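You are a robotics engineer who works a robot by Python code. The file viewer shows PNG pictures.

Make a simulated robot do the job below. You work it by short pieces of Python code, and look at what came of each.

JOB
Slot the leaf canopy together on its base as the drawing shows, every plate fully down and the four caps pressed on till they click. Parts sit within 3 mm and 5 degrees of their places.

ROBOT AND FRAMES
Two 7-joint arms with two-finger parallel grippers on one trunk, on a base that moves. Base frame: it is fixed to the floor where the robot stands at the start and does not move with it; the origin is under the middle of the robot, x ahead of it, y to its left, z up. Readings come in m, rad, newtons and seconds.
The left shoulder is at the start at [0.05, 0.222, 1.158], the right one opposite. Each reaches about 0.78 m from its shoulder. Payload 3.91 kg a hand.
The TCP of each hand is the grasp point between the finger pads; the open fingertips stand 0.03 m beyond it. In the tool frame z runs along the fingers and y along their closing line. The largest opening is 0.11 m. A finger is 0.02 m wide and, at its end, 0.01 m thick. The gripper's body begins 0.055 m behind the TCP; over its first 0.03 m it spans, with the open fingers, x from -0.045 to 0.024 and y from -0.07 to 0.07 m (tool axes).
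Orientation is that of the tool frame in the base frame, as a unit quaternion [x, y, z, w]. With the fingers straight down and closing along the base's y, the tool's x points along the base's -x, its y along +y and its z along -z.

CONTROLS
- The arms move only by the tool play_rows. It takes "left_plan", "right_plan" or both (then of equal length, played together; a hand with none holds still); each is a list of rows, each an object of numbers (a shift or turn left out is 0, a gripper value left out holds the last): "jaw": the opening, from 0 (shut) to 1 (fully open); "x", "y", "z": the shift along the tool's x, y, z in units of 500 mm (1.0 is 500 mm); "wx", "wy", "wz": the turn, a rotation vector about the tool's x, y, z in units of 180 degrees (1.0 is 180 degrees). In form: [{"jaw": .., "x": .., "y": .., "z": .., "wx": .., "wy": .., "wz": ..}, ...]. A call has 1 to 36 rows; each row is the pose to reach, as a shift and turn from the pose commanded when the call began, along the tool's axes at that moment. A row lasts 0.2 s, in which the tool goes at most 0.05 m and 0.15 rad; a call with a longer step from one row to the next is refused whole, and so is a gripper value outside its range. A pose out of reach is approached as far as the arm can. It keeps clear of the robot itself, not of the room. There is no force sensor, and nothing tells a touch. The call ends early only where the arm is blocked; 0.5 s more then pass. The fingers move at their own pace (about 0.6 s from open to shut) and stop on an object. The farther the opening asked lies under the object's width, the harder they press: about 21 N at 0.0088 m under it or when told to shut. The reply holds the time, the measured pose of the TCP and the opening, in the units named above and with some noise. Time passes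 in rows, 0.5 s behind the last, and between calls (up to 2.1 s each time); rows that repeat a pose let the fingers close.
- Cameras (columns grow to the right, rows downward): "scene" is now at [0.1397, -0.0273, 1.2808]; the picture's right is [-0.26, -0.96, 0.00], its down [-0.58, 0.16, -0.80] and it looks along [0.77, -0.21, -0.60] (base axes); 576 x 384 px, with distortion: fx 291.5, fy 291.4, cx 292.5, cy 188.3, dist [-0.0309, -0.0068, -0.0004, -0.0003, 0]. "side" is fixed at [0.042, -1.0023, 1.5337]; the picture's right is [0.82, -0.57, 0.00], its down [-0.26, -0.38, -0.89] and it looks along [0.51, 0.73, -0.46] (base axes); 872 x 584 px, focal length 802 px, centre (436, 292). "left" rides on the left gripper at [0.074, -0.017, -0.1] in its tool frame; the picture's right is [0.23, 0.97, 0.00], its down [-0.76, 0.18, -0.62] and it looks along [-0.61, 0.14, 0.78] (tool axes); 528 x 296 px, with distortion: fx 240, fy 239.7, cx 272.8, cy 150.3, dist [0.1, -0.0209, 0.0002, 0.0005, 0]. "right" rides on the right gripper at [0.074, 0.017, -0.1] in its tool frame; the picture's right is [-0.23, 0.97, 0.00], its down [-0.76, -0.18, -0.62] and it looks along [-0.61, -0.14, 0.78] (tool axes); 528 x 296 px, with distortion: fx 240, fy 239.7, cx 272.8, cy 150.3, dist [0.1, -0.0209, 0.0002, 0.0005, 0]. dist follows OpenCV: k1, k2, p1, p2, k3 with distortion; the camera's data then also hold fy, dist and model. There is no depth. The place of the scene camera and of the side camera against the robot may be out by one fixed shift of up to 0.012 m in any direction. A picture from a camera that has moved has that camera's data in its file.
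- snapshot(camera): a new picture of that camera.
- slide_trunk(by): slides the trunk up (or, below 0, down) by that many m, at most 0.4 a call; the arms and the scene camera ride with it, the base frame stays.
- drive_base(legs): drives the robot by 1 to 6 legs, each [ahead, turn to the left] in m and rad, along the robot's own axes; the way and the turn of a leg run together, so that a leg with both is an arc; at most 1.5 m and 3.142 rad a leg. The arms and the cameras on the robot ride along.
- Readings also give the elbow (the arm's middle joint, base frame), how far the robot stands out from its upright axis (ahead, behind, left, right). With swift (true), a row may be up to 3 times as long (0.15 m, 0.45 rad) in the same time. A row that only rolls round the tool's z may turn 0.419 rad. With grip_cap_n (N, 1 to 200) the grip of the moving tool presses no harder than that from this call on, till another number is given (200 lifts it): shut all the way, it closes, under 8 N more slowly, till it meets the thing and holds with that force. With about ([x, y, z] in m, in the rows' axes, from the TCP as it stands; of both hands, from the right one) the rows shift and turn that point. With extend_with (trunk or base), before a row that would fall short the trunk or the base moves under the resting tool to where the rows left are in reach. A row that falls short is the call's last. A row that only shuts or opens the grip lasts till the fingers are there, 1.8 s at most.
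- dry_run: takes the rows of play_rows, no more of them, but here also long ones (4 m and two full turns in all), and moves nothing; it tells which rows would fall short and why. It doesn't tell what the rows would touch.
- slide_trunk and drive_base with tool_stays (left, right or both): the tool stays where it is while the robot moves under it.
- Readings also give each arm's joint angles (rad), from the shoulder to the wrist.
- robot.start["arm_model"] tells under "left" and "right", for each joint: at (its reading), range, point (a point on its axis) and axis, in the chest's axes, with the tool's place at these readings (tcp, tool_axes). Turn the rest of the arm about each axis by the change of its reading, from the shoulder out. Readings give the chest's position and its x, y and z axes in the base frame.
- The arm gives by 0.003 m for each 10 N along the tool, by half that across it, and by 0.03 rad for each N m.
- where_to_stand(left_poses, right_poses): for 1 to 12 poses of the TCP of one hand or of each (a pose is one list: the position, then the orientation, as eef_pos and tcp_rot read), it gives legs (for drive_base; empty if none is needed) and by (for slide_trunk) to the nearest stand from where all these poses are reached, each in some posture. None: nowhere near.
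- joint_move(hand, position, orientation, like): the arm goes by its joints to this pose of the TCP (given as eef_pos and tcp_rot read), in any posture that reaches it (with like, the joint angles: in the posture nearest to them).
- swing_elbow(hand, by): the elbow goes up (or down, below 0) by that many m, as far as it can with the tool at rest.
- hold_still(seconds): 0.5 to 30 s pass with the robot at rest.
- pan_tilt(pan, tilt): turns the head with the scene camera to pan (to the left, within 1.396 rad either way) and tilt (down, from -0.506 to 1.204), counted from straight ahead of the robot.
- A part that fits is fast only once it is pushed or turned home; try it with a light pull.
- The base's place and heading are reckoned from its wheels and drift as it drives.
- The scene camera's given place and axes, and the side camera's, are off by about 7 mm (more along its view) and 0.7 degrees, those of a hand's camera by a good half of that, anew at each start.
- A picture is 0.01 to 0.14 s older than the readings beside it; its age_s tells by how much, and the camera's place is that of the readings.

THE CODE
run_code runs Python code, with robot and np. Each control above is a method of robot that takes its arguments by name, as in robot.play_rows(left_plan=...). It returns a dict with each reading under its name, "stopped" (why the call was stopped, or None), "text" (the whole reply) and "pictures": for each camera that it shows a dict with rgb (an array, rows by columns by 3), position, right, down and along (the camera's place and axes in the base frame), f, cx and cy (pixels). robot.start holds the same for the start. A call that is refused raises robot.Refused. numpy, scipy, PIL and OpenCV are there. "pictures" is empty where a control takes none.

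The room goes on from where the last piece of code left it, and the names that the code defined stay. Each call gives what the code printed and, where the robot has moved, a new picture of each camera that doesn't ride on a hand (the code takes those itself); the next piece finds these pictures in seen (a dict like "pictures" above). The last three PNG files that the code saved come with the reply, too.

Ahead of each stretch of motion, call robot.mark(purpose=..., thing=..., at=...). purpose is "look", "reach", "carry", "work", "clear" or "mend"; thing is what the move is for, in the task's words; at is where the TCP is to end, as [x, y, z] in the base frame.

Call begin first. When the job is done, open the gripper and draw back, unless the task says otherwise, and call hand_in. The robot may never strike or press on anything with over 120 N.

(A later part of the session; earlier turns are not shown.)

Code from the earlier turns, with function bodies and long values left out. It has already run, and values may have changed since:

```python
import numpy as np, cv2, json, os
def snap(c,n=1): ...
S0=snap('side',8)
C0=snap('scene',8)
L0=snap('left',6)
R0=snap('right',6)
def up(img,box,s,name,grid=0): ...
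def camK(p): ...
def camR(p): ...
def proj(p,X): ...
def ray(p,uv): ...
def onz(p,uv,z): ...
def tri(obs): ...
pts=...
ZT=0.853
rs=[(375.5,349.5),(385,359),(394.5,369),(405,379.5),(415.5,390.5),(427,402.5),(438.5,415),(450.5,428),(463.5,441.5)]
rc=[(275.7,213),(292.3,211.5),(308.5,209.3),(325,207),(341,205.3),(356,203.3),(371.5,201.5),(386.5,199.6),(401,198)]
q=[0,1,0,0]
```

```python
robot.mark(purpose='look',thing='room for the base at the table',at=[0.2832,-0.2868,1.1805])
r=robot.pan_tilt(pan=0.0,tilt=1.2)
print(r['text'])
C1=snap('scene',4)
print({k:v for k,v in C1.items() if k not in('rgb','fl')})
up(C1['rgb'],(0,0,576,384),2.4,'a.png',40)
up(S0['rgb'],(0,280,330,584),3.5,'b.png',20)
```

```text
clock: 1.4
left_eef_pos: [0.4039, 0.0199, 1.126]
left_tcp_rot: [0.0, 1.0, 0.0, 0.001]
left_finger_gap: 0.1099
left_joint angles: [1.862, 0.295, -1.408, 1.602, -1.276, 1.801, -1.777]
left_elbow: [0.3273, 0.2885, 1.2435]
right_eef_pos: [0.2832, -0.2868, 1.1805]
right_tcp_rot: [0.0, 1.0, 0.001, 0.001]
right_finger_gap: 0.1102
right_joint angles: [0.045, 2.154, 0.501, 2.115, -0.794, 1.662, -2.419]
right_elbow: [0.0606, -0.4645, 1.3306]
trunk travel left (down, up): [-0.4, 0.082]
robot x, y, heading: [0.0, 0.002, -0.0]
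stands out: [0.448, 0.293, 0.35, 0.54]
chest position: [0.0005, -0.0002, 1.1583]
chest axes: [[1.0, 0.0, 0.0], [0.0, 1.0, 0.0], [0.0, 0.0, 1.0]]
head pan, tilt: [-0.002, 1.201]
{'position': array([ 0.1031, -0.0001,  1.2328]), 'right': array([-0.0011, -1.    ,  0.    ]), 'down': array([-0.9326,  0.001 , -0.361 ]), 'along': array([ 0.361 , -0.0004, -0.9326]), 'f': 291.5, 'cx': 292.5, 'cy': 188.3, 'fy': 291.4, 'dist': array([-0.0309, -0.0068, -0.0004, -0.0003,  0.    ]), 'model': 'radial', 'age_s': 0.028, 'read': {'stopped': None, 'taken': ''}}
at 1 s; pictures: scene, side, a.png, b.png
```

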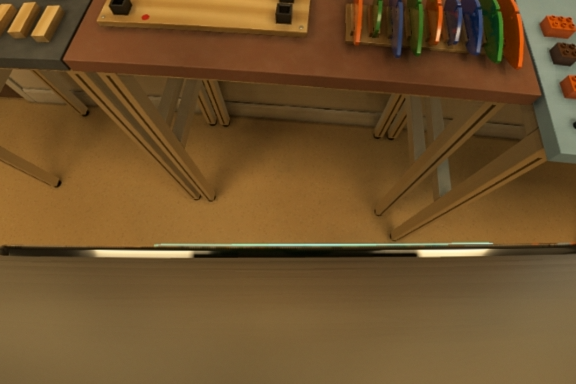

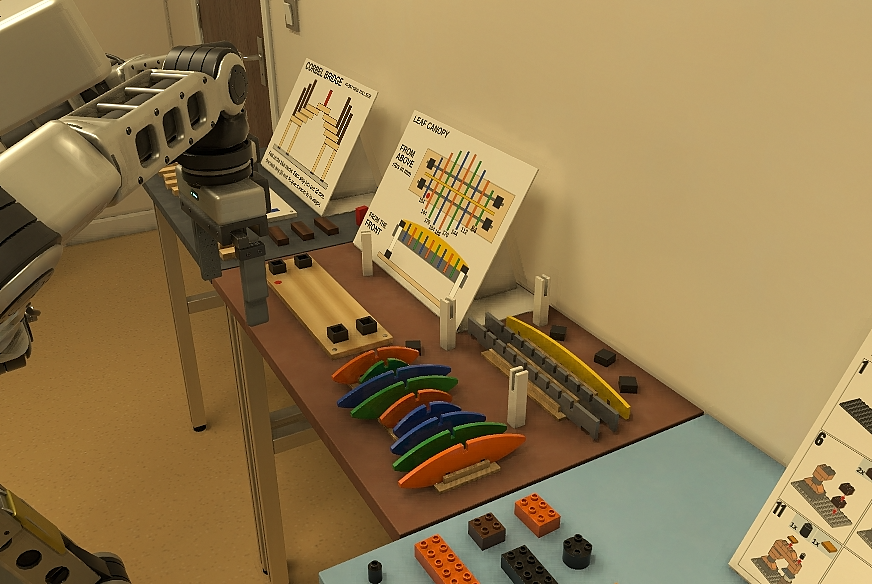

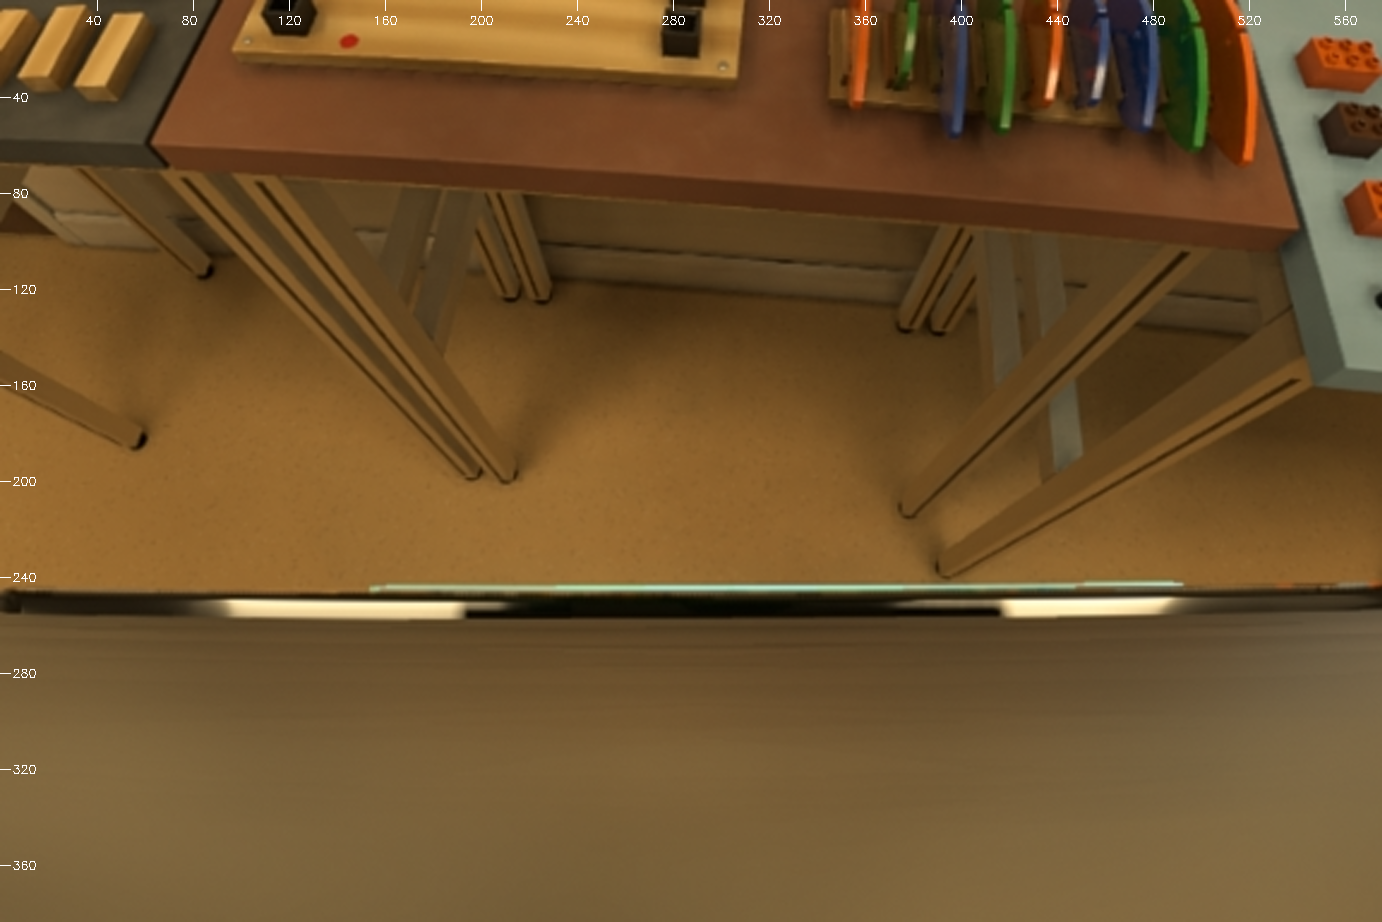

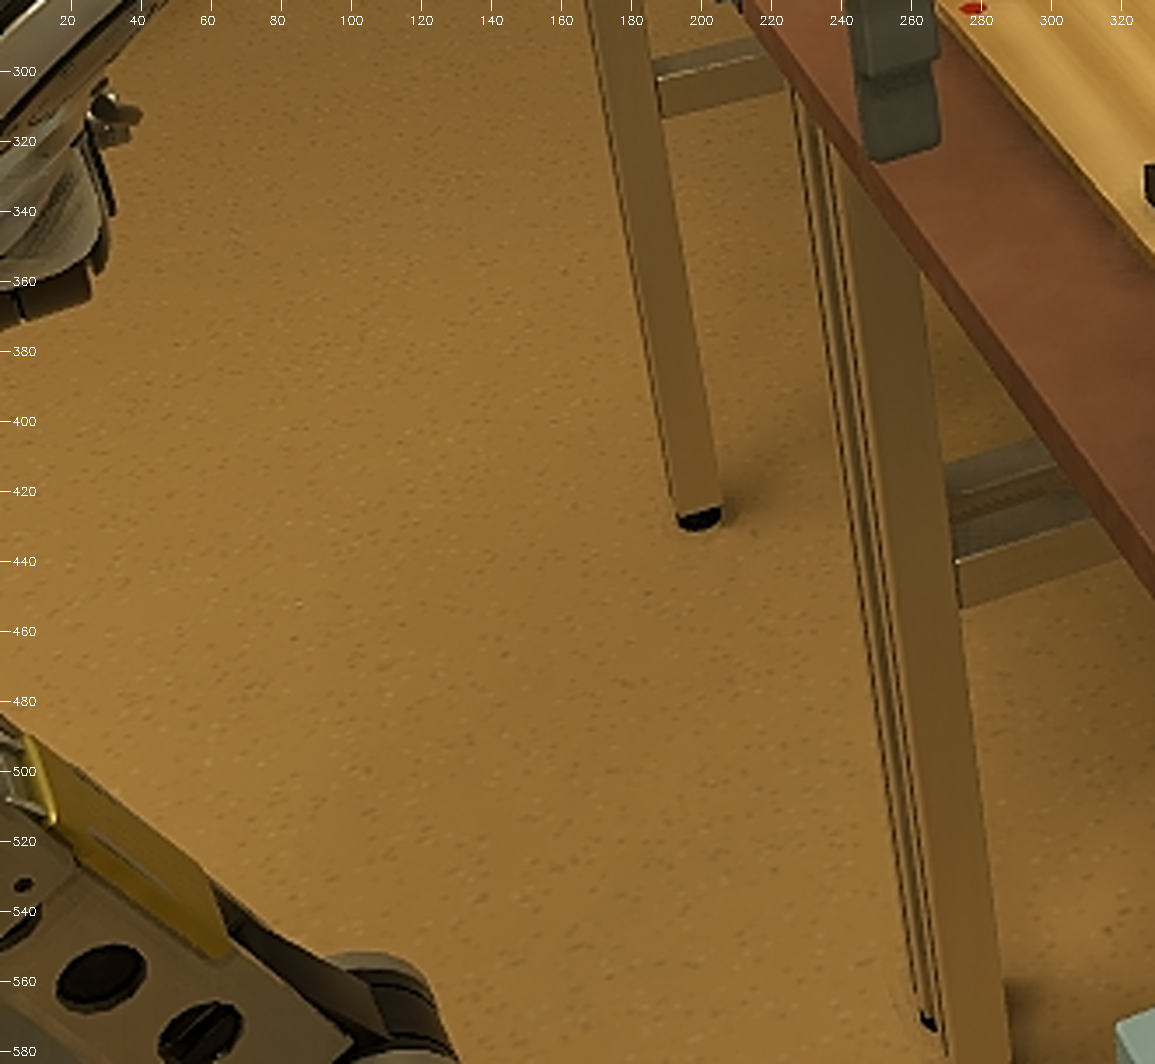

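```python
print(onz(C1,[(211,198),(196,197),(378,212),(393,237),(292,243)],0))
from scipy.spatial.transform import Rotation as Rot
from scipy.optimize import least_squares
AM=robot.start['arm_model']
def fk(hand,qv,full=False):
    m=AM[hand]; R=np.eye(3); t=np.zeros(3); ptsj=[]; axs=[]
    for i in range(7):
        a=np.array(m['axis'][i]); a=a/np.linalg.norm(a); p=np.array(m['point'][i])
        ptsj.append(R@p+t); axs.append(R@a)
        Ri=Rot.from_rotvec(a*(qv[i]-m['at'][i])).as_matrix()
        t=R@(p-Ri@p)+t; R=R@Ri
    T=R@np.array(m['tcp'])+t; A=R@np.array(m['tool_axes']).T
    return (T,A,np.array(ptsj),np.array(axs)) if full else (T,A)
def Rz(a): 
    c,s=np.cos(a),np.sin(a); return np.array([[c,-s,0],[s,c,0],[0,0,1.]])
RD=np.diag([-1.,1,-1])
def Rtool(yaw): return Rz(yaw)@RD
def ik(hand,pos,Rm,q0,stand=(0,0,0,1.1583),w=0.02):
    x,y,h,z=stand
    pc=Rz(-h)@(np.array(pos)-[x,y,z]); Rc=Rz(-h)@Rm
    rg=np.array(AM[hand]['range']); q0=np.clip(q0,rg[:,0]+.02,rg[:,1]-.02)
    def f(q):
        T,A=fk(hand,q); return np.r_[(T-pc)*10,Rot.from_matrix(A@Rc.T).as_rotvec()*2,w*(q-q0)]
    s=least_squares(f,q0,bounds=(rg[:,0]+.01,rg[:,1]-.01))
    return s.x,np.linalg.norm(s.fun[:3])/10,np.linalg.norm(s.fun[3:6])/2
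print(fk('right',robot.start['right_joint angles']))
d=np.radians
tg={'cap1':([0.867,-0.171,0.885],-20),'cap2':([0.875,-0.27,0.885],10),'cap3':([0.848,-0.345,0.885],-20),'post4':([0.87,-0.12,0.96],-15),
'post1':([0.73,0.22,0.96],-20),'post2':([0.696,-0.095,0.96],10),'post3':([0.656,-0.313,0.96],90),'rib1':([0.555,-0.108,0.92],-6),'rib9':([0.528,-0.365,0.92],-6),
'sFR':([0.56,0.02,0.98],-5),'sBL':([0.635,0.305,0.98],-5),'sBLhi':([0.635,0.305,1.06],-5),'beam':([0.73,-0.25,0.91],84),'beamT':([0.62,0.16,0.98],85),'beam-':([0.73,-0.25,0.91],-96),'beamT-':([0.62,0.16,0.98],-95)}
for stand in [(0.2,0,d(45),1.158),(0.2,0,d(45),1.1),(0.18,-0.03,d(45),1.1),(0.225,-0.075,d(60),1.06),(0.22,0,d(30),1.1)]:
    sh=np.array([stand[0],stand[1],stand[3]])+Rz(stand[2])@[0.05,-0.222,0]
    print(stand,sh)
    for k,(p,yw) in tg.items():
        q,e,er=ik('right',p,Rtool(d(yw)),np.array([1.3,0.6,0.9,1.4,-1.2,1.5,0.5+0]),stand)
        print('  ',k,round(np.linalg.norm(np.array(p)+[0,0,.19]-sh),3),np.round(q,2),round(e,4),round(er,3))
```

```text
[[ 0.534   0.3651  0.    ]
 [ 0.5387  0.4334  0.    ]
 [ 0.4677 -0.3776  0.    ]
 [ 0.3562 -0.4306  0.    ]
 [ 0.3319  0.0017  0.    ]]
(array([ 0.2835, -0.2873,  0.0228]), array([[-1.    ,  0.0001,  0.0007],
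       [ 0.0001,  1.    , -0.0002],
       [-0.0007, -0.0002, -1.    ]]))
(0.2, 0, np.float64(0.7853981633974483), 1.158) [ 0.3923 -0.1216  1.158 ]
   cap1 0.484 [ 0.06  1.27  0.04  1.34 -1.88  1.6  -2.24] 0.0 0.0
   cap2 0.512 [2.   0.72 2.25 1.16 0.73 0.93 2.28] 0.0 0.0
   cap3 0.514 [-0.43  1.12  0.83  1.14 -2.09  1.7  -2.74] 0.0001 0.0
   post4 0.478 [ 0.51  1.26 -0.2   1.38 -1.91  1.82 -2.22] 0.0 0.0
   post1 0.48 [ 1.12  0.52 -0.83  1.36 -2.09  1.94 -1.41] 0.0 0.0
   post2 0.305 [ 1.78 -0.34  1.79  2.19  1.49  1.34  1.94] 0.0 0.0
   post3 0.326 [-1.    0.67  1.45  2.1  -1.85  2.    1.95] 0.0001 0.0
   rib1 0.17 [ 1.05 -0.39  1.44  2.5   1.82  2.    1.97] 0.0316 0.143
   rib9 0.283 [2.09 0.79 1.59 2.27 1.54 1.05 0.98] 0.0001 0.0
   sFR 0.22 [ 0.69  1.08 -0.54  2.5  -1.63  2.   -1.06] 0.0011 0.005
   sBL 0.491 [ 1.24  0.26 -0.97  1.3  -2.05  1.94 -1.43] 0.0 0.0
   sBLhi 0.499 [ 1.46  0.27 -1.05  1.24 -1.85  2.   -1.38] 0.0 0.0
   beam 0.366 [-0.58  0.8   1.02  1.93 -2.1   2.    2.13] 0.0001 0.0
   beamT 0.362 [ 0.77  0.65 -0.53  1.91 -2.04  2.    2.99] 0.0424 0.292
   beam- 0.366 [-0.58  0.8   1.02  1.93 -2.1   2.   -1.01] 0.0 0.0
   beamT- 0.362 [ 1.07  0.71 -0.9   1.95 -1.82  2.    0.36] 0.0 0.0
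(0.2, 0, np.float64(0.7853981633974483), 1.1) [ 0.3923 -0.1216  1.1   ]
   cap1 0.478 [-0.25  1.62  0.11  1.38 -1.5   1.44 -2.19] 0.0002 0.001
   cap2 0.506 [2.1  0.64 2.09 1.2  0.76 1.05 2.26] 0.0 0.0
   cap3 0.508 [-0.39  1.16  0.96  1.19 -2.14  1.87 -2.75] 0.0001 0.0
   post4 0.48 [-0.5   1.82  0.41  1.36 -1.34  1.52 -2.2 ] 0.0001 0.001
   post1 0.483 [ 1.29  0.54 -0.9   1.35 -1.96  2.   -1.37] 0.0 0.0
   post2 0.309 [ 1.74 -0.37  1.53  2.17  1.39  1.57  1.95] 0.0 0.0
   post3 0.33 [-1.14  0.73  1.65  2.1  -1.67  2.    2.01] 0.0067 0.045
   rib1 0.164 [ 1.21 -0.39  1.24  2.5   1.48  2.    1.93] 0.0321 0.145
   rib9 0.279 [2.12 0.69 1.38 2.29 1.35 1.18 1.06] 0.0 0.0
   sFR 0.23 [ 1.07  1.13 -0.68  2.47 -1.36  2.   -0.97] 0.0 0.0
   sBL 0.496 [ 1.39  0.26 -1.    1.27 -1.92  2.   -1.39] 0.0 0.0
   sBLhi 0.513 [ 1.66  0.26 -1.16  1.15 -1.68  2.   -1.39] 0.0 0.0
   beam 0.361 [-0.8   0.96  1.21  1.95 -1.87  2.    2.25] 0.0001 0.0
   beamT 0.369 [ 1.14  0.75 -0.8   1.77 -1.73  2.    2.99] 0.051 0.349
   beam- 0.361 [-0.8   0.96  1.21  1.95 -1.87  2.   -0.89] 0.0 0.0
   beamT- 0.369 [ 1.31  0.74 -1.01  1.92 -1.62  2.    0.42] 0.0 0.0
(0.18, -0.03, np.float64(0.7853981633974483), 1.1) [ 0.3723 -0.1516  1.1   ]
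   cap1 0.496 [ 0.5   1.25 -0.21  1.27 -1.94  1.77 -2.23] 0.0 0.0
   cap2 0.517 [2.04 0.61 2.14 1.12 0.76 1.08 2.35] 0.0 0.0
   cap3 0.514 [-0.26  1.22  0.76  1.15 -2.09  1.83 -2.68] 0.0001 0.0
   post4 0.501 [ 0.94  1.15 -0.41  1.23 -2.03  2.   -2.26] 0.0001 0.0
   post1 0.518 [ 1.31  0.4  -0.84  1.11 -2.11  1.99 -1.5 ] 0.0 0.0
   post2 0.332 [ 1.56 -0.39  1.38  2.07  1.49  1.74  2.06] 0.0001 0.0
   post3 0.33 [-1.14  0.85  1.6   2.09 -1.65  2.    2.13] 0.0028 0.018
   rib1 0.188 [ 1.27 -0.39  1.28  2.5   1.53  2.    1.94] 0.0337 0.119
   rib9 0.264 [2.03 0.56 1.46 2.34 1.38 1.2  1.14] 0.0 0.0
   sFR 0.264 [ 1.15  1.06 -0.8   2.35 -1.43  2.   -1.03] 0.0 0.0
   sBL 0.531 [ 1.4   0.14 -0.92  1.01 -2.08  1.99 -1.56] 0.0001 0.0
   sBLhi 0.548 [ 1.66  0.13 -1.09  0.87 -1.83  2.   -1.56] 0.0001 0.001
   beam 0.371 [-0.66  1.04  1.06  1.91 -1.88  2.    2.32] 0.0001 0.0
   beamT 0.404 [ 1.25  0.64 -0.89  1.59 -1.77  2.    2.99] 0.0437 0.292
   beam- 0.371 [-0.66  1.04  1.06  1.91 -1.88  2.   -0.83] 0.0 0.0
   beamT- 0.404 [ 1.34  0.66 -1.02  1.76 -1.69  2.    0.32] 0.0 0.0
(0.225, -0.075, np.float64(1.0471975511965976), 1.06) [ 0.4423 -0.1427  1.06  ]
   cap1 0.426 [-0.6   1.13  1.08  1.65 -1.93  2.   -2.08] 0.0001 0.0
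   cap2 0.451 [2.25 0.62 1.75 1.52 0.92 1.08 2.09] 0.0 0.0
   cap3 0.454 [2.26 0.76 1.59 1.51 1.   1.13 2.4 ] 0.0 0.0
   post4 0.438 [-0.85  1.39  1.29  1.6  -1.69  2.   -2.  ] 0.0002 0.001
   post1 0.472 [ 1.41  0.76 -1.    1.41 -1.77  2.   -1.17] 0.0 0.0
   post2 0.273 [ 1.59 -0.24  1.21  2.31  1.31  1.83  1.91] 0.0001 0.0
   post3 0.288 [2.95 0.19 1.35 2.25 0.33 0.77 0.58] 0.0 0.0
   rib1 0.128 [ 1.02  2.07 -0.88  2.5  -1.04  1.56 -1.49] 0.0549 0.228
   rib9 0.243 [2.02 0.99 1.06 2.42 1.32 1.47 0.83] 0.0 0.0
   sFR 0.229 [-0.25  2.    0.68  2.48 -1.01  1.48 -0.93] 0.0 0.0
   sBL 0.5 [ 1.52  0.43 -1.08  1.24 -1.78  2.   -1.26] 0.0 0.0
   sBLhi 0.523 [ 1.8   0.4  -1.29  1.08 -1.55  2.   -1.3 ] 0.0001 0.001
   beam 0.31 [2.87 0.35 1.71 2.17 0.38 0.63 0.97] 0.0 0.0
   beamT 0.368 [ 2.58 -0.39  2.56  1.82  0.77  1.24  1.95] 0.0332 0.153
   beam- 0.31 [-1.14  0.7   1.62  2.18 -1.66  2.   -0.71] 0.0041 0.027
   beamT- 0.368 [ 1.47  0.88 -1.06  1.92 -1.48  2.    0.61] 0.0 0.0
(0.22, 0, np.float64(0.5235987755982988), 1.1) [ 0.3743 -0.1673  1.1   ]
   cap1 0.493 [ 0.96  0.18  0.66  1.2   2.63  2.   -2.99] 0.024 0.088
   cap2 0.512 [1.96 0.31 2.23 1.16 0.83 1.09 2.34] 0.0 0.0
   cap3 0.507 [ 0.46  1.29 -0.18  1.2  -1.92  1.74 -2.58] 0.0001 0.0
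   post4 0.5 [ 1.32  0.06  0.82  0.94  2.23  2.   -2.99] 0.0367 0.146
   post1 0.528 [ 1.37  0.11 -0.95  1.04 -2.08  1.95 -1.51] 0.0001 0.0
   post2 0.333 [ 1.43 -0.39  1.25  1.88  1.6   2.    2.02] 0.0544 0.132
   post3 0.321 [-0.97  1.11  1.37  2.12 -1.62  2.    2.2 ] 0.0001 0.0
   rib1 0.19 [ 1.43 -0.39  1.43  2.5   1.49  2.    1.64] 0.0734 0.28
   rib9 0.251 [1.9  0.27 1.58 2.4  1.42 1.27 1.13] 0.0001 0.0
   sFR 0.273 [ 1.3   0.75 -0.98  2.31 -1.45  2.   -1.  ] 0.0 0.0
   sBL 0.544 [ 1.45 -0.17 -1.    0.91 -2.06  1.94 -1.58] 0.0001 0.0
   sBLhi 0.56 [ 1.66 -0.22 -1.01  0.75 -1.92  2.   -1.62] 0.0001 0.001
   beam 0.365 [-0.13  1.15  0.47  1.94 -1.87  2.    2.37] 0.0 0.0
   beamT 0.415 [ 1.31  0.33 -0.99  1.52 -1.79  2.    2.99] 0.0437 0.287
   beam- 0.365 [-0.13  1.15  0.47  1.94 -1.87  2.   -0.77] 0.0 0.0
   beamT- 0.415 [ 1.37  0.35 -1.09  1.71 -1.71  2.    0.32] 0.0 0.0
at 1 s; pictures: none, as the robot has not moved
```

```python
def mkrow(p0,R0,p,R,jaw=None):
    s=R0.T@(np.array(p)-p0)/0.5; w=Rot.from_matrix(R0.T@R).as_rotvec()/np.pi
    r=dict(x=float(s[0]),y=float(s[1]),z=float(s[2]),wx=float(w[0]),wy=float(w[1]),wz=float(w[2]))
    if jaw is not None: r['jaw']=float(np.clip(jaw,0,1))
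    return r
p0=np.array([0.2832,-0.2868,1.1805])
def dry_stand(L,th,dz,seq):
    sx,sy=L*np.sin(th)/th,L*(1-np.cos(th))/th
    rows=[]
    for p,yw in seq:
        pc=Rz(-th)@(np.array(p)-[sx,sy,dz]); rows.append(mkrow(p0,RD,pc,Rtool(d(yw)-th)))
    return robot.dry_run(right_plan=rows)
seqs={'posts':[([0.696,-0.095,1.05],0),([0.696,-0.095,0.94],0),([0.696,-0.095,1.05],0),([0.635,0.305,1.03],-5),([0.635,0.305,0.95],-5),([0.635,0.305,1.03],-5),([0.87,-0.12,1.03],-10),([0.87,-0.12,0.94],-10),([0.87,-0.12,1.03],-10),([0.56,0.02,1.03],-5),([0.56,0.02,0.95],-5)],
'ribs':[([0.555,-0.108,1.02],-6),([0.555,-0.108,0.92],-6),([0.555,-0.108,1.02],-6),([0.61,0.275,1.02],-5),([0.61,0.275,0.97],-5),([0.61,0.275,1.02],-5),([0.545,-0.205,1.02],-6),([0.545,-0.205,0.92],-6),([0.545,-0.205,1.02],-6),([0.53,-0.365,1.02],-6),([0.53,-0.365,0.92],-6)],
'caps':[([0.875,-0.27,1.0],-20),([0.875,-0.27,0.885],-20),([0.875,-0.27,1.0],-20),([0.85,-0.345,1.0],-20),([0.85,-0.345,0.885],-20),([0.85,-0.345,1.02],-20),([0.635,0.305,1.02],-5)]}
for L,th,dz in [(0.18,d(30),0),(0.19,d(35),0),(0.19,d(35),0.06)]:
    for k,s in seqs.items():
        print(L,round(th,2),dz,k,dry_stand(L,th,dz,s)['text'])
```

```text
0.18 0.52 0 posts right hand would fall short: row 4, 5, 6, 7 (row 4: joint 1, 2 at its end (1 is at the shoulder); short by 0.153 m and 0.035 rad; another posture of the arm reaches the last pose; with extend_with the robot looks for a place from which the rows are in reach)
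0.18 0.52 0 ribs right hand would fall short: row 4, 5, 6, 7, 10 (row 4: joint 1, 2 at its end (1 is at the shoulder); short by 0.121 m and 0.0 rad; another posture of the arm reaches the last pose; with extend_with the robot looks for a place from which the rows are in reach)
0.18 0.52 0 caps right hand would fall short: row 2, 3, 5, 7 (row 2: joint 1 at its end (1 is at the shoulder); short by 0.064 m and 0.0 rad; another posture of the arm reaches the last pose; with extend_with the robot looks for a place from which the rows are in reach)
0.19 0.61 0 posts every row is in reach
0.19 0.61 0 ribs right hand would fall short: row 1, 2, 3, 11 (row 1: joint 4 at its end (1 is at the shoulder); short by 0.008 m and 0.035 rad; another posture of the arm reaches the last pose; with extend_with the robot looks for a place from which the rows are in reach)
0.19 0.61 0 caps right hand would fall short: row 2, 7 (row 2: joint 1 at its end (1 is at the shoulder); short by 0.01 m and 0.0 rad; another posture of the arm reaches the last pose; with extend_with the robot looks for a place from which the rows are in reach)
0.19 0.61 0.06 posts every row is in reach
0.19 0.61 0.06 ribs right hand would fall short: row 1, 2, 3, 7, 10 (row 1: joint 4 at its end (1 is at the shoulder); short by 0.057 m and 0.175 rad; another posture of the arm reaches the last pose; with extend_with the robot looks for a place from which the rows are in reach)
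0.19 0.61 0.06 caps every row is in reach
at 1 s; pictures: scene, side
```

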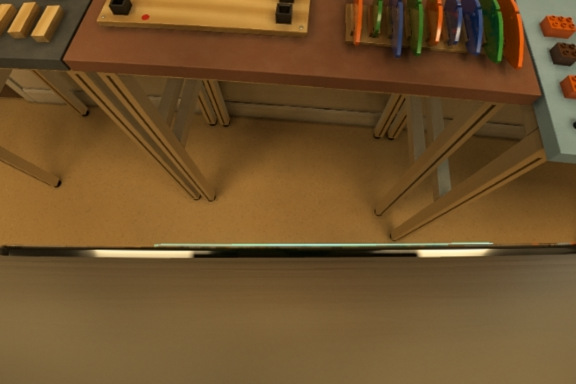

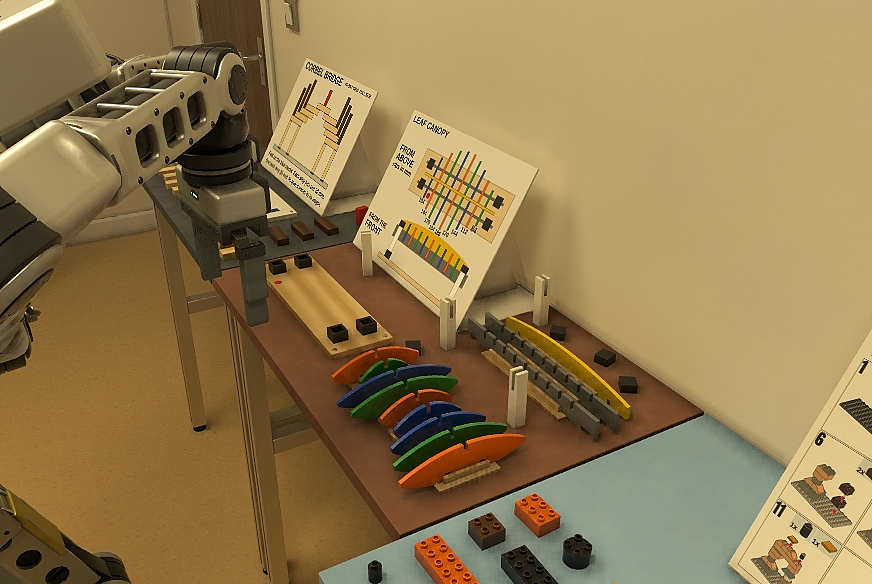

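```python
T0,A0,PJ,AX=fk('right',np.zeros(7),True)
print(T0,'\n',A0,'\n',PJ,'\n',AX)
T0l,A0l,PJl,AXl=fk('left',np.zeros(7),True)
print(T0l,'\n',A0l,'\n',PJl,'\n',AXl)
```

```text
[ 0.05   -0.2223 -0.7756] 
 [[-1.     -0.0003 -0.0001]
 [-0.0003  1.     -0.0001]
 [ 0.0001 -0.0001 -1.    ]] 
 [[ 0.05   -0.1578  0.    ]
 [ 0.05   -0.2222  0.    ]
 [ 0.05   -0.2222 -0.0893]
 [ 0.07   -0.2222 -0.2976]
 [ 0.0499 -0.2222 -0.3897]
 [ 0.05   -0.2223 -0.5856]
 [ 0.05   -0.2223 -0.6406]] 
 [[ 0.     -1.      0.    ]
 [-1.      0.      0.0001]
 [-0.0001 -0.     -1.    ]
 [ 0.0001 -1.      0.0001]
 [-0.0001 -0.0001 -1.    ]
 [ 0.0002 -1.      0.0001]
 [-0.0001 -0.0001 -1.    ]]
[ 0.0499  0.2223 -0.7756] 
 [[-1.     -0.0001 -0.0001]
 [-0.0001  1.      0.0001]
 [ 0.0001  0.0001 -1.    ]] 
 [[ 0.05    0.1578  0.    ]
 [ 0.05    0.2222  0.    ]
 [ 0.05    0.2222 -0.0893]
 [ 0.07    0.2222 -0.2976]
 [ 0.0499  0.2222 -0.3898]
 [ 0.0499  0.2222 -0.5856]
 [ 0.0499  0.2222 -0.6406]] 
 [[ 0.     -1.      0.    ]
 [ 1.      0.     -0.    ]
 [ 0.0001 -0.0001  1.    ]
 [ 0.0001 -1.     -0.0001]
 [ 0.0001 -0.0001  1.    ]
 [ 0.0001 -1.     -0.0001]
 [ 0.0001 -0.0001  1.    ]]
at 1 s; pictures: none, as the robot has not moved
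```

```python
RG=np.array(AM['right']['range'])
SH=np.array([0.05,-0.2222,0]); UA=np.array([0.02,0,-0.2976]); FA=np.array([-0.02,0,-0.288])
def Ry(a):
    c,s=np.cos(a),np.sin(a); return np.array([[c,0,s],[0,1,0],[-s,0,c]])
def Rx(a):
    c,s=np.cos(a),np.sin(a); return np.array([[1,0,0],[0,c,-s],[0,s,c]])
_q4=np.linspace(0.14,2.8,500); _dd=np.array([np.linalg.norm(UA+Ry(-a)@FA) for a in _q4])
def ik_all(pos,Rm,stand,n=72):
    x,y,h,z=stand
    pc=Rz(-h)@(np.array(pos)-[x,y,z]); Rc=Rz(-h)@Rm
    W=pc-0.19*Rc[:,2]-SH; D=np.linalg.norm(W)
    if D>_dd[0] or D<_dd[-1]: return np.zeros((0,7)),np.zeros((0,3))
    q4=np.interp(-D,-_dd,_q4); v=UA+Ry(-q4)@FA
    u=W/D; Ra=Rot.align_vectors([u],[v/D])[0].as_matrix()
    Rs=Rot.from_rotvec(np.outer(np.linspace(0,2*np.pi,n,endpoint=False),u))*Rot.from_matrix(Ra)
    e=-Rs.as_euler('YXZ'); el=Rs.apply(UA)+SH
    Rw=(Rs*Rot.from_matrix(Ry(-q4))).inv()*Rot.from_matrix(Rc@RD.T)
    w=Rw.as_euler('ZYZ')  # middle in 0..pi
    wr=lambda a:(a+np.pi)%(2*np.pi)-np.pi
    out=[];els=[]
    for sb in (0,1):
        s=e if sb==0 else np.c_[wr(e[:,0]+np.pi),wr(np.pi-e[:,1]),wr(e[:,2]+np.pi)]
        ww=np.c_[wr(-w[:,0]-np.pi),w[:,1],wr(-w[:,2]-np.pi)]   # q6>0
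        out.append(np.c_[s,np.full(n,q4),ww]); els.append(el)
    return np.vstack(out),np.vstack(els)
def margin(Q): return np.minimum(Q-RG[:,0],RG[:,1]-Q).min(1)
Q,E=ik_all([0.2832,-0.2868,1.1805],RD,(0,0,0,1.1583)); i=np.argmin(np.abs(Q-robot.start['right_joint angles']).sum(1)); print(Q[i],E[i])
def best(pos,yw,stand,br=0):
    Q,E=ik_all(pos,Rtool(d(yw)),stand)
    if len(Q)==0: return -1,None
    m=margin(Q); ok=(Q[:,4]<0)&((Q[:,1]<1.45)&(Q[:,0]>0.3) if br==0 else np.ones(len(Q),bool))
    m=np.where(ok,m,-1); i=np.argmax(m); return m[i],Q[i]
ph={'posts':[([0.87,-0.12,0.95],-20),([0.87,-0.12,1.04],-20),([0.73,0.22,0.95],-30),([0.73,0.22,1.04],-30),([0.696,-0.095,0.95],0),([0.656,-0.313,0.95],-5),([0.56,0.02,0.95],-5),([0.56,0.02,1.04],-5),([0.635,0.305,0.95],-5),([0.635,0.305,1.04],-5),([0.73,-0.25,0.9],-96),([0.57,0.16,0.96],-95)],
'ribs':[([0.555,-0.108,0.92],-6),([0.555,-0.108,1.03],-6),([0.545,-0.205,0.92],-6),([0.545,-0.205,1.03],-6),([0.528,-0.365,0.92],-6),([0.528,-0.365,1.03],-6),([0.61,0.275,0.97],-5),([0.61,0.275,1.03],-5),([0.59,0.05,0.97],-5),([0.59,0.05,1.03],-5)],
'caps':[([0.875,-0.27,0.885],-20),([0.867,-0.17,0.885],-20),([0.85,-0.345,0.885],-20),([0.875,-0.27,1.0],-20),([0.63,-0.067,0.885],-20),([0.635,0.305,1.03],-5),([0.56,0.02,1.0],-5)]}
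import warnings; warnings.filterwarnings('ignore')
for k,ts in ph.items():
    res=[]
    for h in (20,35,50):
      for sx in np.arange(0.22,0.40,0.03):
        for sy in np.arange(-0.2,-0.04,0.04):
          for z in (1.12,1.18,1.235):
            o=np.array([sx,sy,0])-Rz(d(h))@SH
            res.append((min(best(p,yw,(o[0],o[1],d(h),z))[0] for p,yw in ts),h,sx,sy,z,o[0],o[1]))
    res.sort(reverse=True); print(k); print(np.round(np.array(res[:10]),3))
```

```text
[ 0.0321  2.1416  0.5197  2.1177 -0.8004  1.6707 -2.4072] [ 0.0619 -0.4673  0.1696]
posts
[[ 0.191 20.     0.31  -0.08   1.12   0.187  0.112]
 [ 0.165 20.     0.31  -0.08   1.18   0.187  0.112]
 [ 0.158 20.     0.34  -0.12   1.12   0.217  0.072]
 [ 0.156 20.     0.31  -0.12   1.12   0.187  0.072]
 [ 0.149 20.     0.34  -0.12   1.18   0.217  0.072]
 [ 0.132 20.     0.37  -0.16   1.18   0.247  0.032]
 [ 0.119 35.     0.31  -0.12   1.12   0.142  0.033]
 [ 0.117 20.     0.34  -0.16   1.12   0.217  0.032]
 [ 0.084 20.     0.34  -0.08   1.235  0.217  0.112]
 [ 0.082 20.     0.31  -0.12   1.18   0.187  0.072]]
ribs
[[ 0.046 20.     0.22  -0.16   1.18   0.097  0.032]
 [ 0.032 20.     0.22  -0.08   1.12   0.097  0.112]
 [-0.003 20.     0.28  -0.2    1.18   0.157 -0.008]
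 [-0.009 20.     0.25  -0.08   1.18   0.127  0.112]
 [-0.012 20.     0.34  -0.12   1.235  0.217  0.072]
 [-0.015 20.     0.25  -0.08   1.12   0.127  0.112]
 [-0.017 35.     0.25  -0.16   1.235  0.082 -0.007]
 [-0.026 35.     0.22  -0.16   1.18   0.052 -0.007]
 [-0.028 20.     0.31  -0.12   1.235  0.187  0.072]
 [-0.029 20.     0.28  -0.2    1.235  0.157 -0.008]]
caps
[[ 0.279 35.     0.34  -0.16   1.12   0.172 -0.007]
 [ 0.263 50.     0.34  -0.2    1.235  0.138 -0.095]
 [ 0.247 35.     0.34  -0.16   1.18   0.172 -0.007]
 [ 0.225 35.     0.37  -0.2    1.235  0.202 -0.047]
 [ 0.221 35.     0.34  -0.16   1.235  0.172 -0.007]
 [ 0.218 35.     0.37  -0.2    1.18   0.202 -0.047]
 [ 0.213 35.     0.4   -0.2    1.235  0.232 -0.047]
 [ 0.178 20.     0.34  -0.12   1.12   0.217  0.072]
 [ 0.175 35.     0.31  -0.16   1.12   0.142 -0.007]
 [ 0.174 35.     0.37  -0.16   1.235  0.202 -0.007]]
at 1 s; pictures: none, as the robot has not moved
```

```python
def best(pos,yw,stand,br=0):
    Q,E=ik_all(pos,Rtool(d(yw)),stand)
    if len(Q)==0: return -1,None
    m=margin(Q); ok=(Q[:,4]<0)&((Q[:,1]<1.45) if br==0 else np.ones(len(Q),bool))
    m=np.where(ok,m,-1); i=np.argmax(m); return m[i],Q[i]
ph['ribs']=[([0.555,-0.108,0.92],-6),([0.555,-0.108,1.0],-6),([0.545,-0.205,0.92],-6),([0.545,-0.205,1.0],-6),([0.528,-0.365,0.92],-6),([0.528,-0.365,1.0],-6),([0.61,0.275,0.97],-5),([0.61,0.275,1.03],-5),([0.59,0.05,0.97],-5),([0.59,0.05,1.03],-5)]
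for br in (0,1):
  for k,ts in ph.items():
    res=[]
    for h in (5,20,35):
      for sx in np.arange(0.22,0.40,0.03):
        for sy in np.arange(-0.2,-0.04,0.04):
          for z in (1.12,1.18,1.235):
            o=np.array([sx,sy,0])-Rz(d(h))@SH
            res.append((min(best(p,yw,(o[0],o[1],d(h),z),br)[0] for p,yw in ts),h,sx,sy,z,o[0],o[1]))
    res.sort(reverse=True); print(br,k); print(np.round(np.array(res[:8]),3))
```

```text
0 posts
[[ 0.321 35.     0.31  -0.16   1.235  0.142 -0.007]
 [ 0.266 20.     0.31  -0.12   1.18   0.187  0.072]
 [ 0.255 35.     0.31  -0.12   1.235  0.142  0.033]
 [ 0.255 20.     0.31  -0.12   1.235  0.187  0.072]
 [ 0.246 35.     0.34  -0.16   1.235  0.172 -0.007]
 [ 0.243 35.     0.31  -0.16   1.18   0.142 -0.007]
 [ 0.234 20.     0.31  -0.12   1.12   0.187  0.072]
 [ 0.224 35.     0.31  -0.12   1.18   0.142  0.033]]
0 ribs
[[ 0.235 20.     0.25  -0.08   1.235  0.127  0.112]
 [ 0.2   20.     0.28  -0.16   1.235  0.157  0.032]
 [ 0.194 20.     0.25  -0.12   1.235  0.127  0.072]
 [ 0.183 20.     0.25  -0.16   1.235  0.127  0.032]
 [ 0.182 20.     0.22  -0.12   1.235  0.097  0.072]
 [ 0.173 20.     0.22  -0.12   1.18   0.097  0.072]
 [ 0.171  5.     0.28  -0.12   1.18   0.211  0.097]
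 [ 0.165  5.     0.28  -0.12   1.235  0.211  0.097]]
0 caps
[[ 0.279 35.     0.34  -0.16   1.12   0.172 -0.007]
 [ 0.247 35.     0.34  -0.16   1.18   0.172 -0.007]
 [ 0.225 35.     0.37  -0.2    1.235  0.202 -0.047]
 [ 0.221 35.     0.34  -0.16   1.235  0.172 -0.007]
 [ 0.218 35.     0.37  -0.2    1.18   0.202 -0.047]
 [ 0.213 35.     0.4   -0.2    1.235  0.232 -0.047]
 [ 0.199 35.     0.4   -0.2    1.18   0.232 -0.047]
 [ 0.194 35.     0.37  -0.16   1.12   0.202 -0.007]]
1 posts
[[ 0.35  35.     0.31  -0.16   1.18   0.142 -0.007]
 [ 0.321 35.     0.31  -0.16   1.235  0.142 -0.007]
 [ 0.294 35.     0.31  -0.16   1.12   0.142 -0.007]
 [ 0.266 35.     0.31  -0.12   1.18   0.142  0.033]
 [ 0.266 20.     0.31  -0.12   1.18   0.187  0.072]
 [ 0.257 35.     0.31  -0.12   1.12   0.142  0.033]
 [ 0.257 20.     0.31  -0.12   1.12   0.187  0.072]
 [ 0.257 35.     0.34  -0.16   1.18   0.172 -0.007]]
1 ribs
[[ 0.315 35.     0.25  -0.16   1.235  0.082 -0.007]
 [ 0.311 20.     0.22  -0.08   1.235  0.097  0.112]
 [ 0.302 35.     0.25  -0.16   1.18   0.082 -0.007]
 [ 0.302 35.     0.25  -0.16   1.12   0.082 -0.007]
 [ 0.28  35.     0.22  -0.08   1.235  0.052  0.073]
 [ 0.258 20.     0.22  -0.12   1.235  0.097  0.072]
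 [ 0.257 35.     0.25  -0.08   1.235  0.082  0.073]
 [ 0.238 35.     0.22  -0.16   1.18   0.052 -0.007]]
1 caps
[[ 0.279 35.     0.34  -0.16   1.12   0.172 -0.007]
 [ 0.247 35.     0.34  -0.16   1.18   0.172 -0.007]
 [ 0.225 35.     0.37  -0.2    1.235  0.202 -0.047]
 [ 0.221 35.     0.34  -0.16   1.235  0.172 -0.007]
 [ 0.218 35.     0.37  -0.2    1.18   0.202 -0.047]
 [ 0.213 35.     0.4   -0.2    1.235  0.232 -0.047]
 [ 0.199 35.     0.4   -0.2    1.18   0.232 -0.047]
 [ 0.194 35.     0.37  -0.16   1.12   0.202 -0.007]]
at 1 s; pictures: none, as the robot has not moved
```

```python
from scipy.spatial.transform import Slerp
CMD={'left':[np.array([0.4039,0.0199,1.126]),RD.copy(),1.0],'right':[np.array([0.2832,-0.2868,1.1805]),RD.copy(),1.0]}
LAST={}
def plan(hand,wps):
    """wps: dicts p,R,jaw(gap fraction),v (m/row),r (blend radius at that waypoint)"""
    p0,R0,j0=CMD[hand]
    W=[dict(p=p0,R=R0,jaw=j0,r=0)]
    for w in wps:
        a=W[-1]; W.append(dict(p=np.array(w.get('p',a['p']),float),R=w.get('R',a['R']),jaw=w.get('jaw',a['jaw']),v=w.get('v',0.045),r=w.get('r',0)))
    rows=[]; i0=0
    for i1 in range(1,len(W)):
        if W[i1]['r']>0 and i1<len(W)-1: continue
        seg=W[i0:i1+1]; i0=i1
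        # dense path in parameter s
        n=len(seg)-1; S=np.linspace(0,n,200*n+1); k=np.minimum(S.astype(int),n-1); u=S-k
        Pp=np.array([w['p'] for w in seg]); X=Pp[k]*(1-u[:,None])+Pp[k+1]*u[:,None]
        for m in range(1,n):
            la=np.linalg.norm(Pp[m]-Pp[m-1]); lb=np.linalg.norm(Pp[m+1]-Pp[m])
            fa=min(seg[m]['r']/max(la,1e-6),.5); fb=min(seg[m]['r']/max(lb,1e-6),.5)
            A=Pp[m]+(Pp[m-1]-Pp[m])*fa; B=Pp[m]+(Pp[m+1]-Pp[m])*fb
            sel=(S>m-fa)&(S<m+fb); t=np.where(S[sel]<m,0.5*(S[sel]-m+fa)/fa,0.5+0.5*(S[sel]-m)/fb)[:,None]
            X[sel]=(1-t)**2*A+2*t*(1-t)*Pp[m]+t*t*B
        sl=Slerp(np.arange(n+1),Rot.from_matrix(np.array([w['R'] for w in seg]))); RR=sl(S)
        V=np.array([w['v'] for w in seg[1:]])[k]
        dt=np.maximum(np.linalg.norm(np.diff(X,axis=0),axis=1)/V[:-1],(RR[:-1].inv()*RR[1:]).magnitude()/0.135)+1e-9
        Tm=np.r_[0,np.cumsum(dt)]; tot=Tm[-1]
        ramp=min(1.0,tot/2); N=max(1,int(np.ceil(tot+ramp-1e-6))) if tot>1 else 1
        tt=np.arange(1,N+1)/N*(tot+ramp)
        if N>1:
            tau=np.where(tt<ramp,tt**2/(2*ramp),np.where(tt>tot,tot-(tot+ramp-tt)**2/(2*ramp),tt-ramp/2))
        else: tau=np.array([tot])
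        ss=np.interp(tau,Tm,S); ss[-1]=n
        for s in ss:
            rows.append((np.array([np.interp(s,S,X[:,c]) for c in range(3)]),sl(s).as_matrix(),float(np.interp(s,np.arange(n+1),[w['jaw'] for w in seg]))))
    return rows
def meas(r,hand='right'):
    return np.array(r[hand+'_eef_pos']),Rot.from_quat(r[hand+'_tcp_rot']).as_matrix()
def yawof(R): return np.degrees(np.arctan2(-R[1,0],-R[0,0]))
def show(r,hand='right'):
    p,R=meas(r,hand); e=Rot.from_matrix(R@CMD[hand][1].T).as_rotvec()
    print(f"t={r['clock']} p={p} err_mm={np.round((p-CMD[hand][0])*1000,1)} yaw={yawof(R):.2f} roterr_deg={np.round(np.degrees(e),2)} gap={r[hand+'_finger_gap']} q={r[hand+'_joint angles']} chest={r['chest position']} stopped={r['stopped']}")
def play(hand,rows,dry=False,quiet=False,**kw):
    p0,R0,j0=CMD[hand]
    if dry:
        st=max(1,int(np.ceil(len(rows)/35))); rr=rows[st-1::st]+([rows[-1]] if len(rows)%st else [])
        return robot.dry_run(**{hand+'_plan':[mkrow(p0,R0,*x) for x in rr]})['text']
    while rows:
        ch,rows=rows[:36],rows[36:]
        p0,R0,j0=CMD[hand]
        r=robot.play_rows(**{hand+'_plan':[mkrow(p0,R0,*x) for x in ch]},**kw)
        CMD[hand]=list(ch[-1]); LAST.update(r)
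        if not quiet: show(r,hand)
        if r['stopped']:
            print(r['text']); raise RuntimeError('stopped')
    return r
def go(wps,hand='right',dry=False,**kw):
    return play(hand,plan(hand,wps),dry=dry,**kw)
wl=[dict(p=[0.27,0.33,1.12])]
t=go(wl,'left',dry=True); print(t)
assert 'every row' in t
robot.mark(purpose='clear',thing='idle left hand, out of the work area',at=[0.27,0.33,1.12])
r=go(wl,'left'); print(r['text'])
```

```text
every row is in reach
t=3.6 p=[0.2683 0.3314 1.1202] err_mm=[-1.7  1.4  0.2] yaw=0.00 roterr_deg=[-0.11 -0.11  0.  ] gap=0.1099 q=[1.916, 1.475, -1.286, 2.248, -1.117, 2.021, -2.257] chest=[0.0003, 0.0012, 1.1559] stopped=None
clock: 3.6
left_eef_pos: [0.2683, 0.3314, 1.1202]
left_tcp_rot: [0.0, 1.0, -0.001, 0.001]
left_finger_gap: 0.1099
left_joint angles: [1.916, 1.475, -1.286, 2.248, -1.117, 2.021, -2.257]
left_elbow: [0.096, 0.5178, 1.1771]
right_eef_pos: [0.2833, -0.2869, 1.1805]
right_tcp_rot: [0.0, 1.0, 0.001, 0.0]
right_finger_gap: 0.1102
right_joint angles: [0.045, 2.157, 0.504, 2.108, -0.789, 1.667, -2.423]
right_elbow: [0.0598, -0.4653, 1.3286]
left joints allow a turn about the tool's z of: [0.698, -5.236]
trunk travel left (down, up): [-0.4, 0.082]
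robot x, y, heading: [0.0, 0.002, -0.0]
stands out: [0.332, 0.293, 0.58, 0.539]
chest position: [0.0003, 0.0012, 1.1559]
chest axes: [[1.0, -0.0001, -0.0001], [0.0001, 1.0, 0.0001], [0.0001, -0.0001, 1.0]]
head pan, tilt: [-0.002, 1.201]
at 4 s; pictures: scene, side
```

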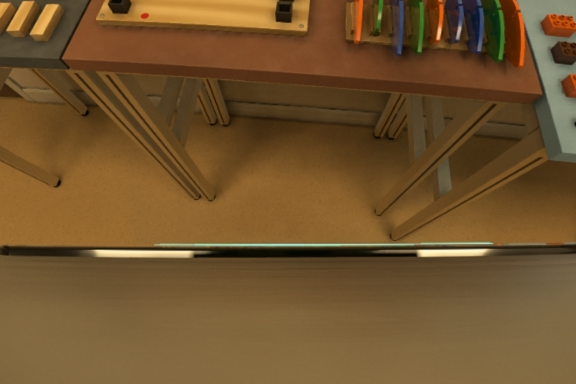

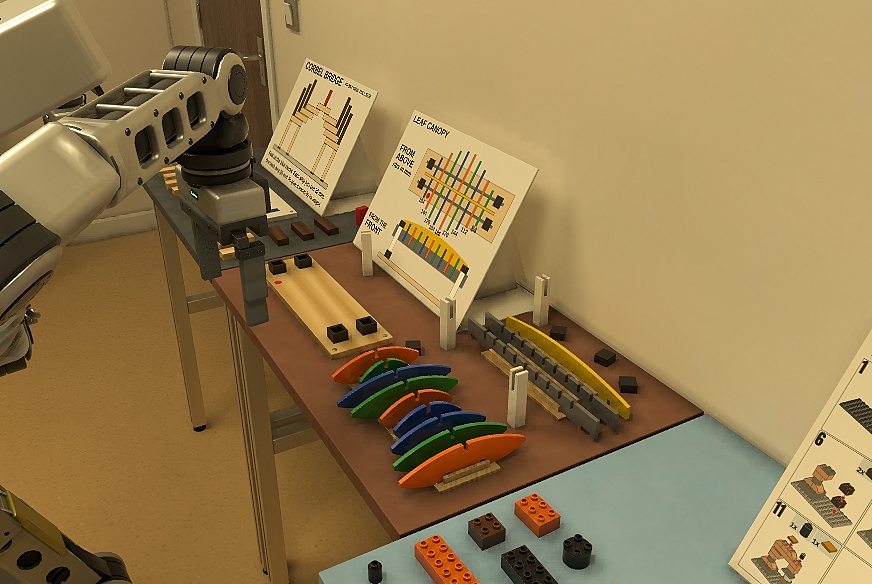

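```python
robot.mark(purpose='reach',thing='posts (stand closer to the table)',at=[0.557,-0.077,1.24])
r=robot.slide_trunk(by=0.06); print(r['right_eef_pos'],r['chest position'],r['stopped'])
r=robot.drive_base(legs=[[0.179,float(d(28))]]); print(r['text'])
r=robot.pan_tilt(pan=-0.5,tilt=0.8); print(r['text']); LAST.update(r)
C2=snap('scene',4); R2=snap('right',4)
up(C2['rgb'],(0,0,576,384),2.4,'a.png',40)
up(R2['rgb'],(0,0,528,296),2.5,'b.png',40)
```

```text
[0.2826, -0.2869, 1.2396] [0.0002, 0.0, 1.2164] None
clock: 6.8
left_eef_pos: [0.2516, 0.4584, 1.1792]
left_tcp_rot: [-0.243, 0.97, 0.001, 0.0]
left_finger_gap: 0.1099
left_joint angles: [1.969, 1.477, -1.347, 2.25, -1.121, 2.014, -2.26]
left_elbow: [0.0097, 0.5423, 1.2365]
right_eef_pos: [0.5552, -0.0785, 1.241]
right_tcp_rot: [-0.243, 0.97, 0.001, 0.001]
right_finger_gap: 0.1102
right_joint angles: [0.047, 2.159, 0.501, 2.108, -0.789, 1.663, -2.424]
right_elbow: [0.4391, -0.3397, 1.3919]
trunk travel left (down, up): [-0.459, 0.024]
robot x, y, heading: [0.1686, 0.0418, 0.491]
stands out: [0.331, 0.293, 0.58, 0.539]
chest position: [0.1697, 0.041, 1.217]
chest axes: [[0.8824, 0.4706, 0.0008], [-0.4706, 0.8824, 0.0004], [-0.0005, -0.0007, 1.0]]
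head pan, tilt: [-0.002, 1.201]
clock: 8.1
left_eef_pos: [0.2527, 0.46, 1.1801]
left_tcp_rot: [-0.243, 0.97, 0.0, -0.001]
left_finger_gap: 0.1099
left_joint angles: [1.969, 1.477, -1.347, 2.25, -1.121, 2.014, -2.26]
left_elbow: [0.0097, 0.5423, 1.2365]
right_eef_pos: [0.5565, -0.0774, 1.2417]
right_tcp_rot: [-0.243, 0.97, 0.0, 0.001]
right_finger_gap: 0.1102
right_joint angles: [0.047, 2.159, 0.501, 2.108, -0.789, 1.663, -2.424]
right_elbow: [0.4419, -0.3406, 1.3889]
trunk travel left (down, up): [-0.459, 0.024]
robot x, y, heading: [0.169, 0.042, 0.491]
stands out: [0.332, 0.293, 0.58, 0.539]
chest position: [0.1703, 0.0414, 1.2154]
chest axes: [[0.8821, 0.471, 0.0], [-0.471, 0.8821, 0.0], [0.0, 0.0, 1.0]]
head pan, tilt: [-0.497, 0.798]
at 8 s; pictures: scene, side, a.png, b.png
```

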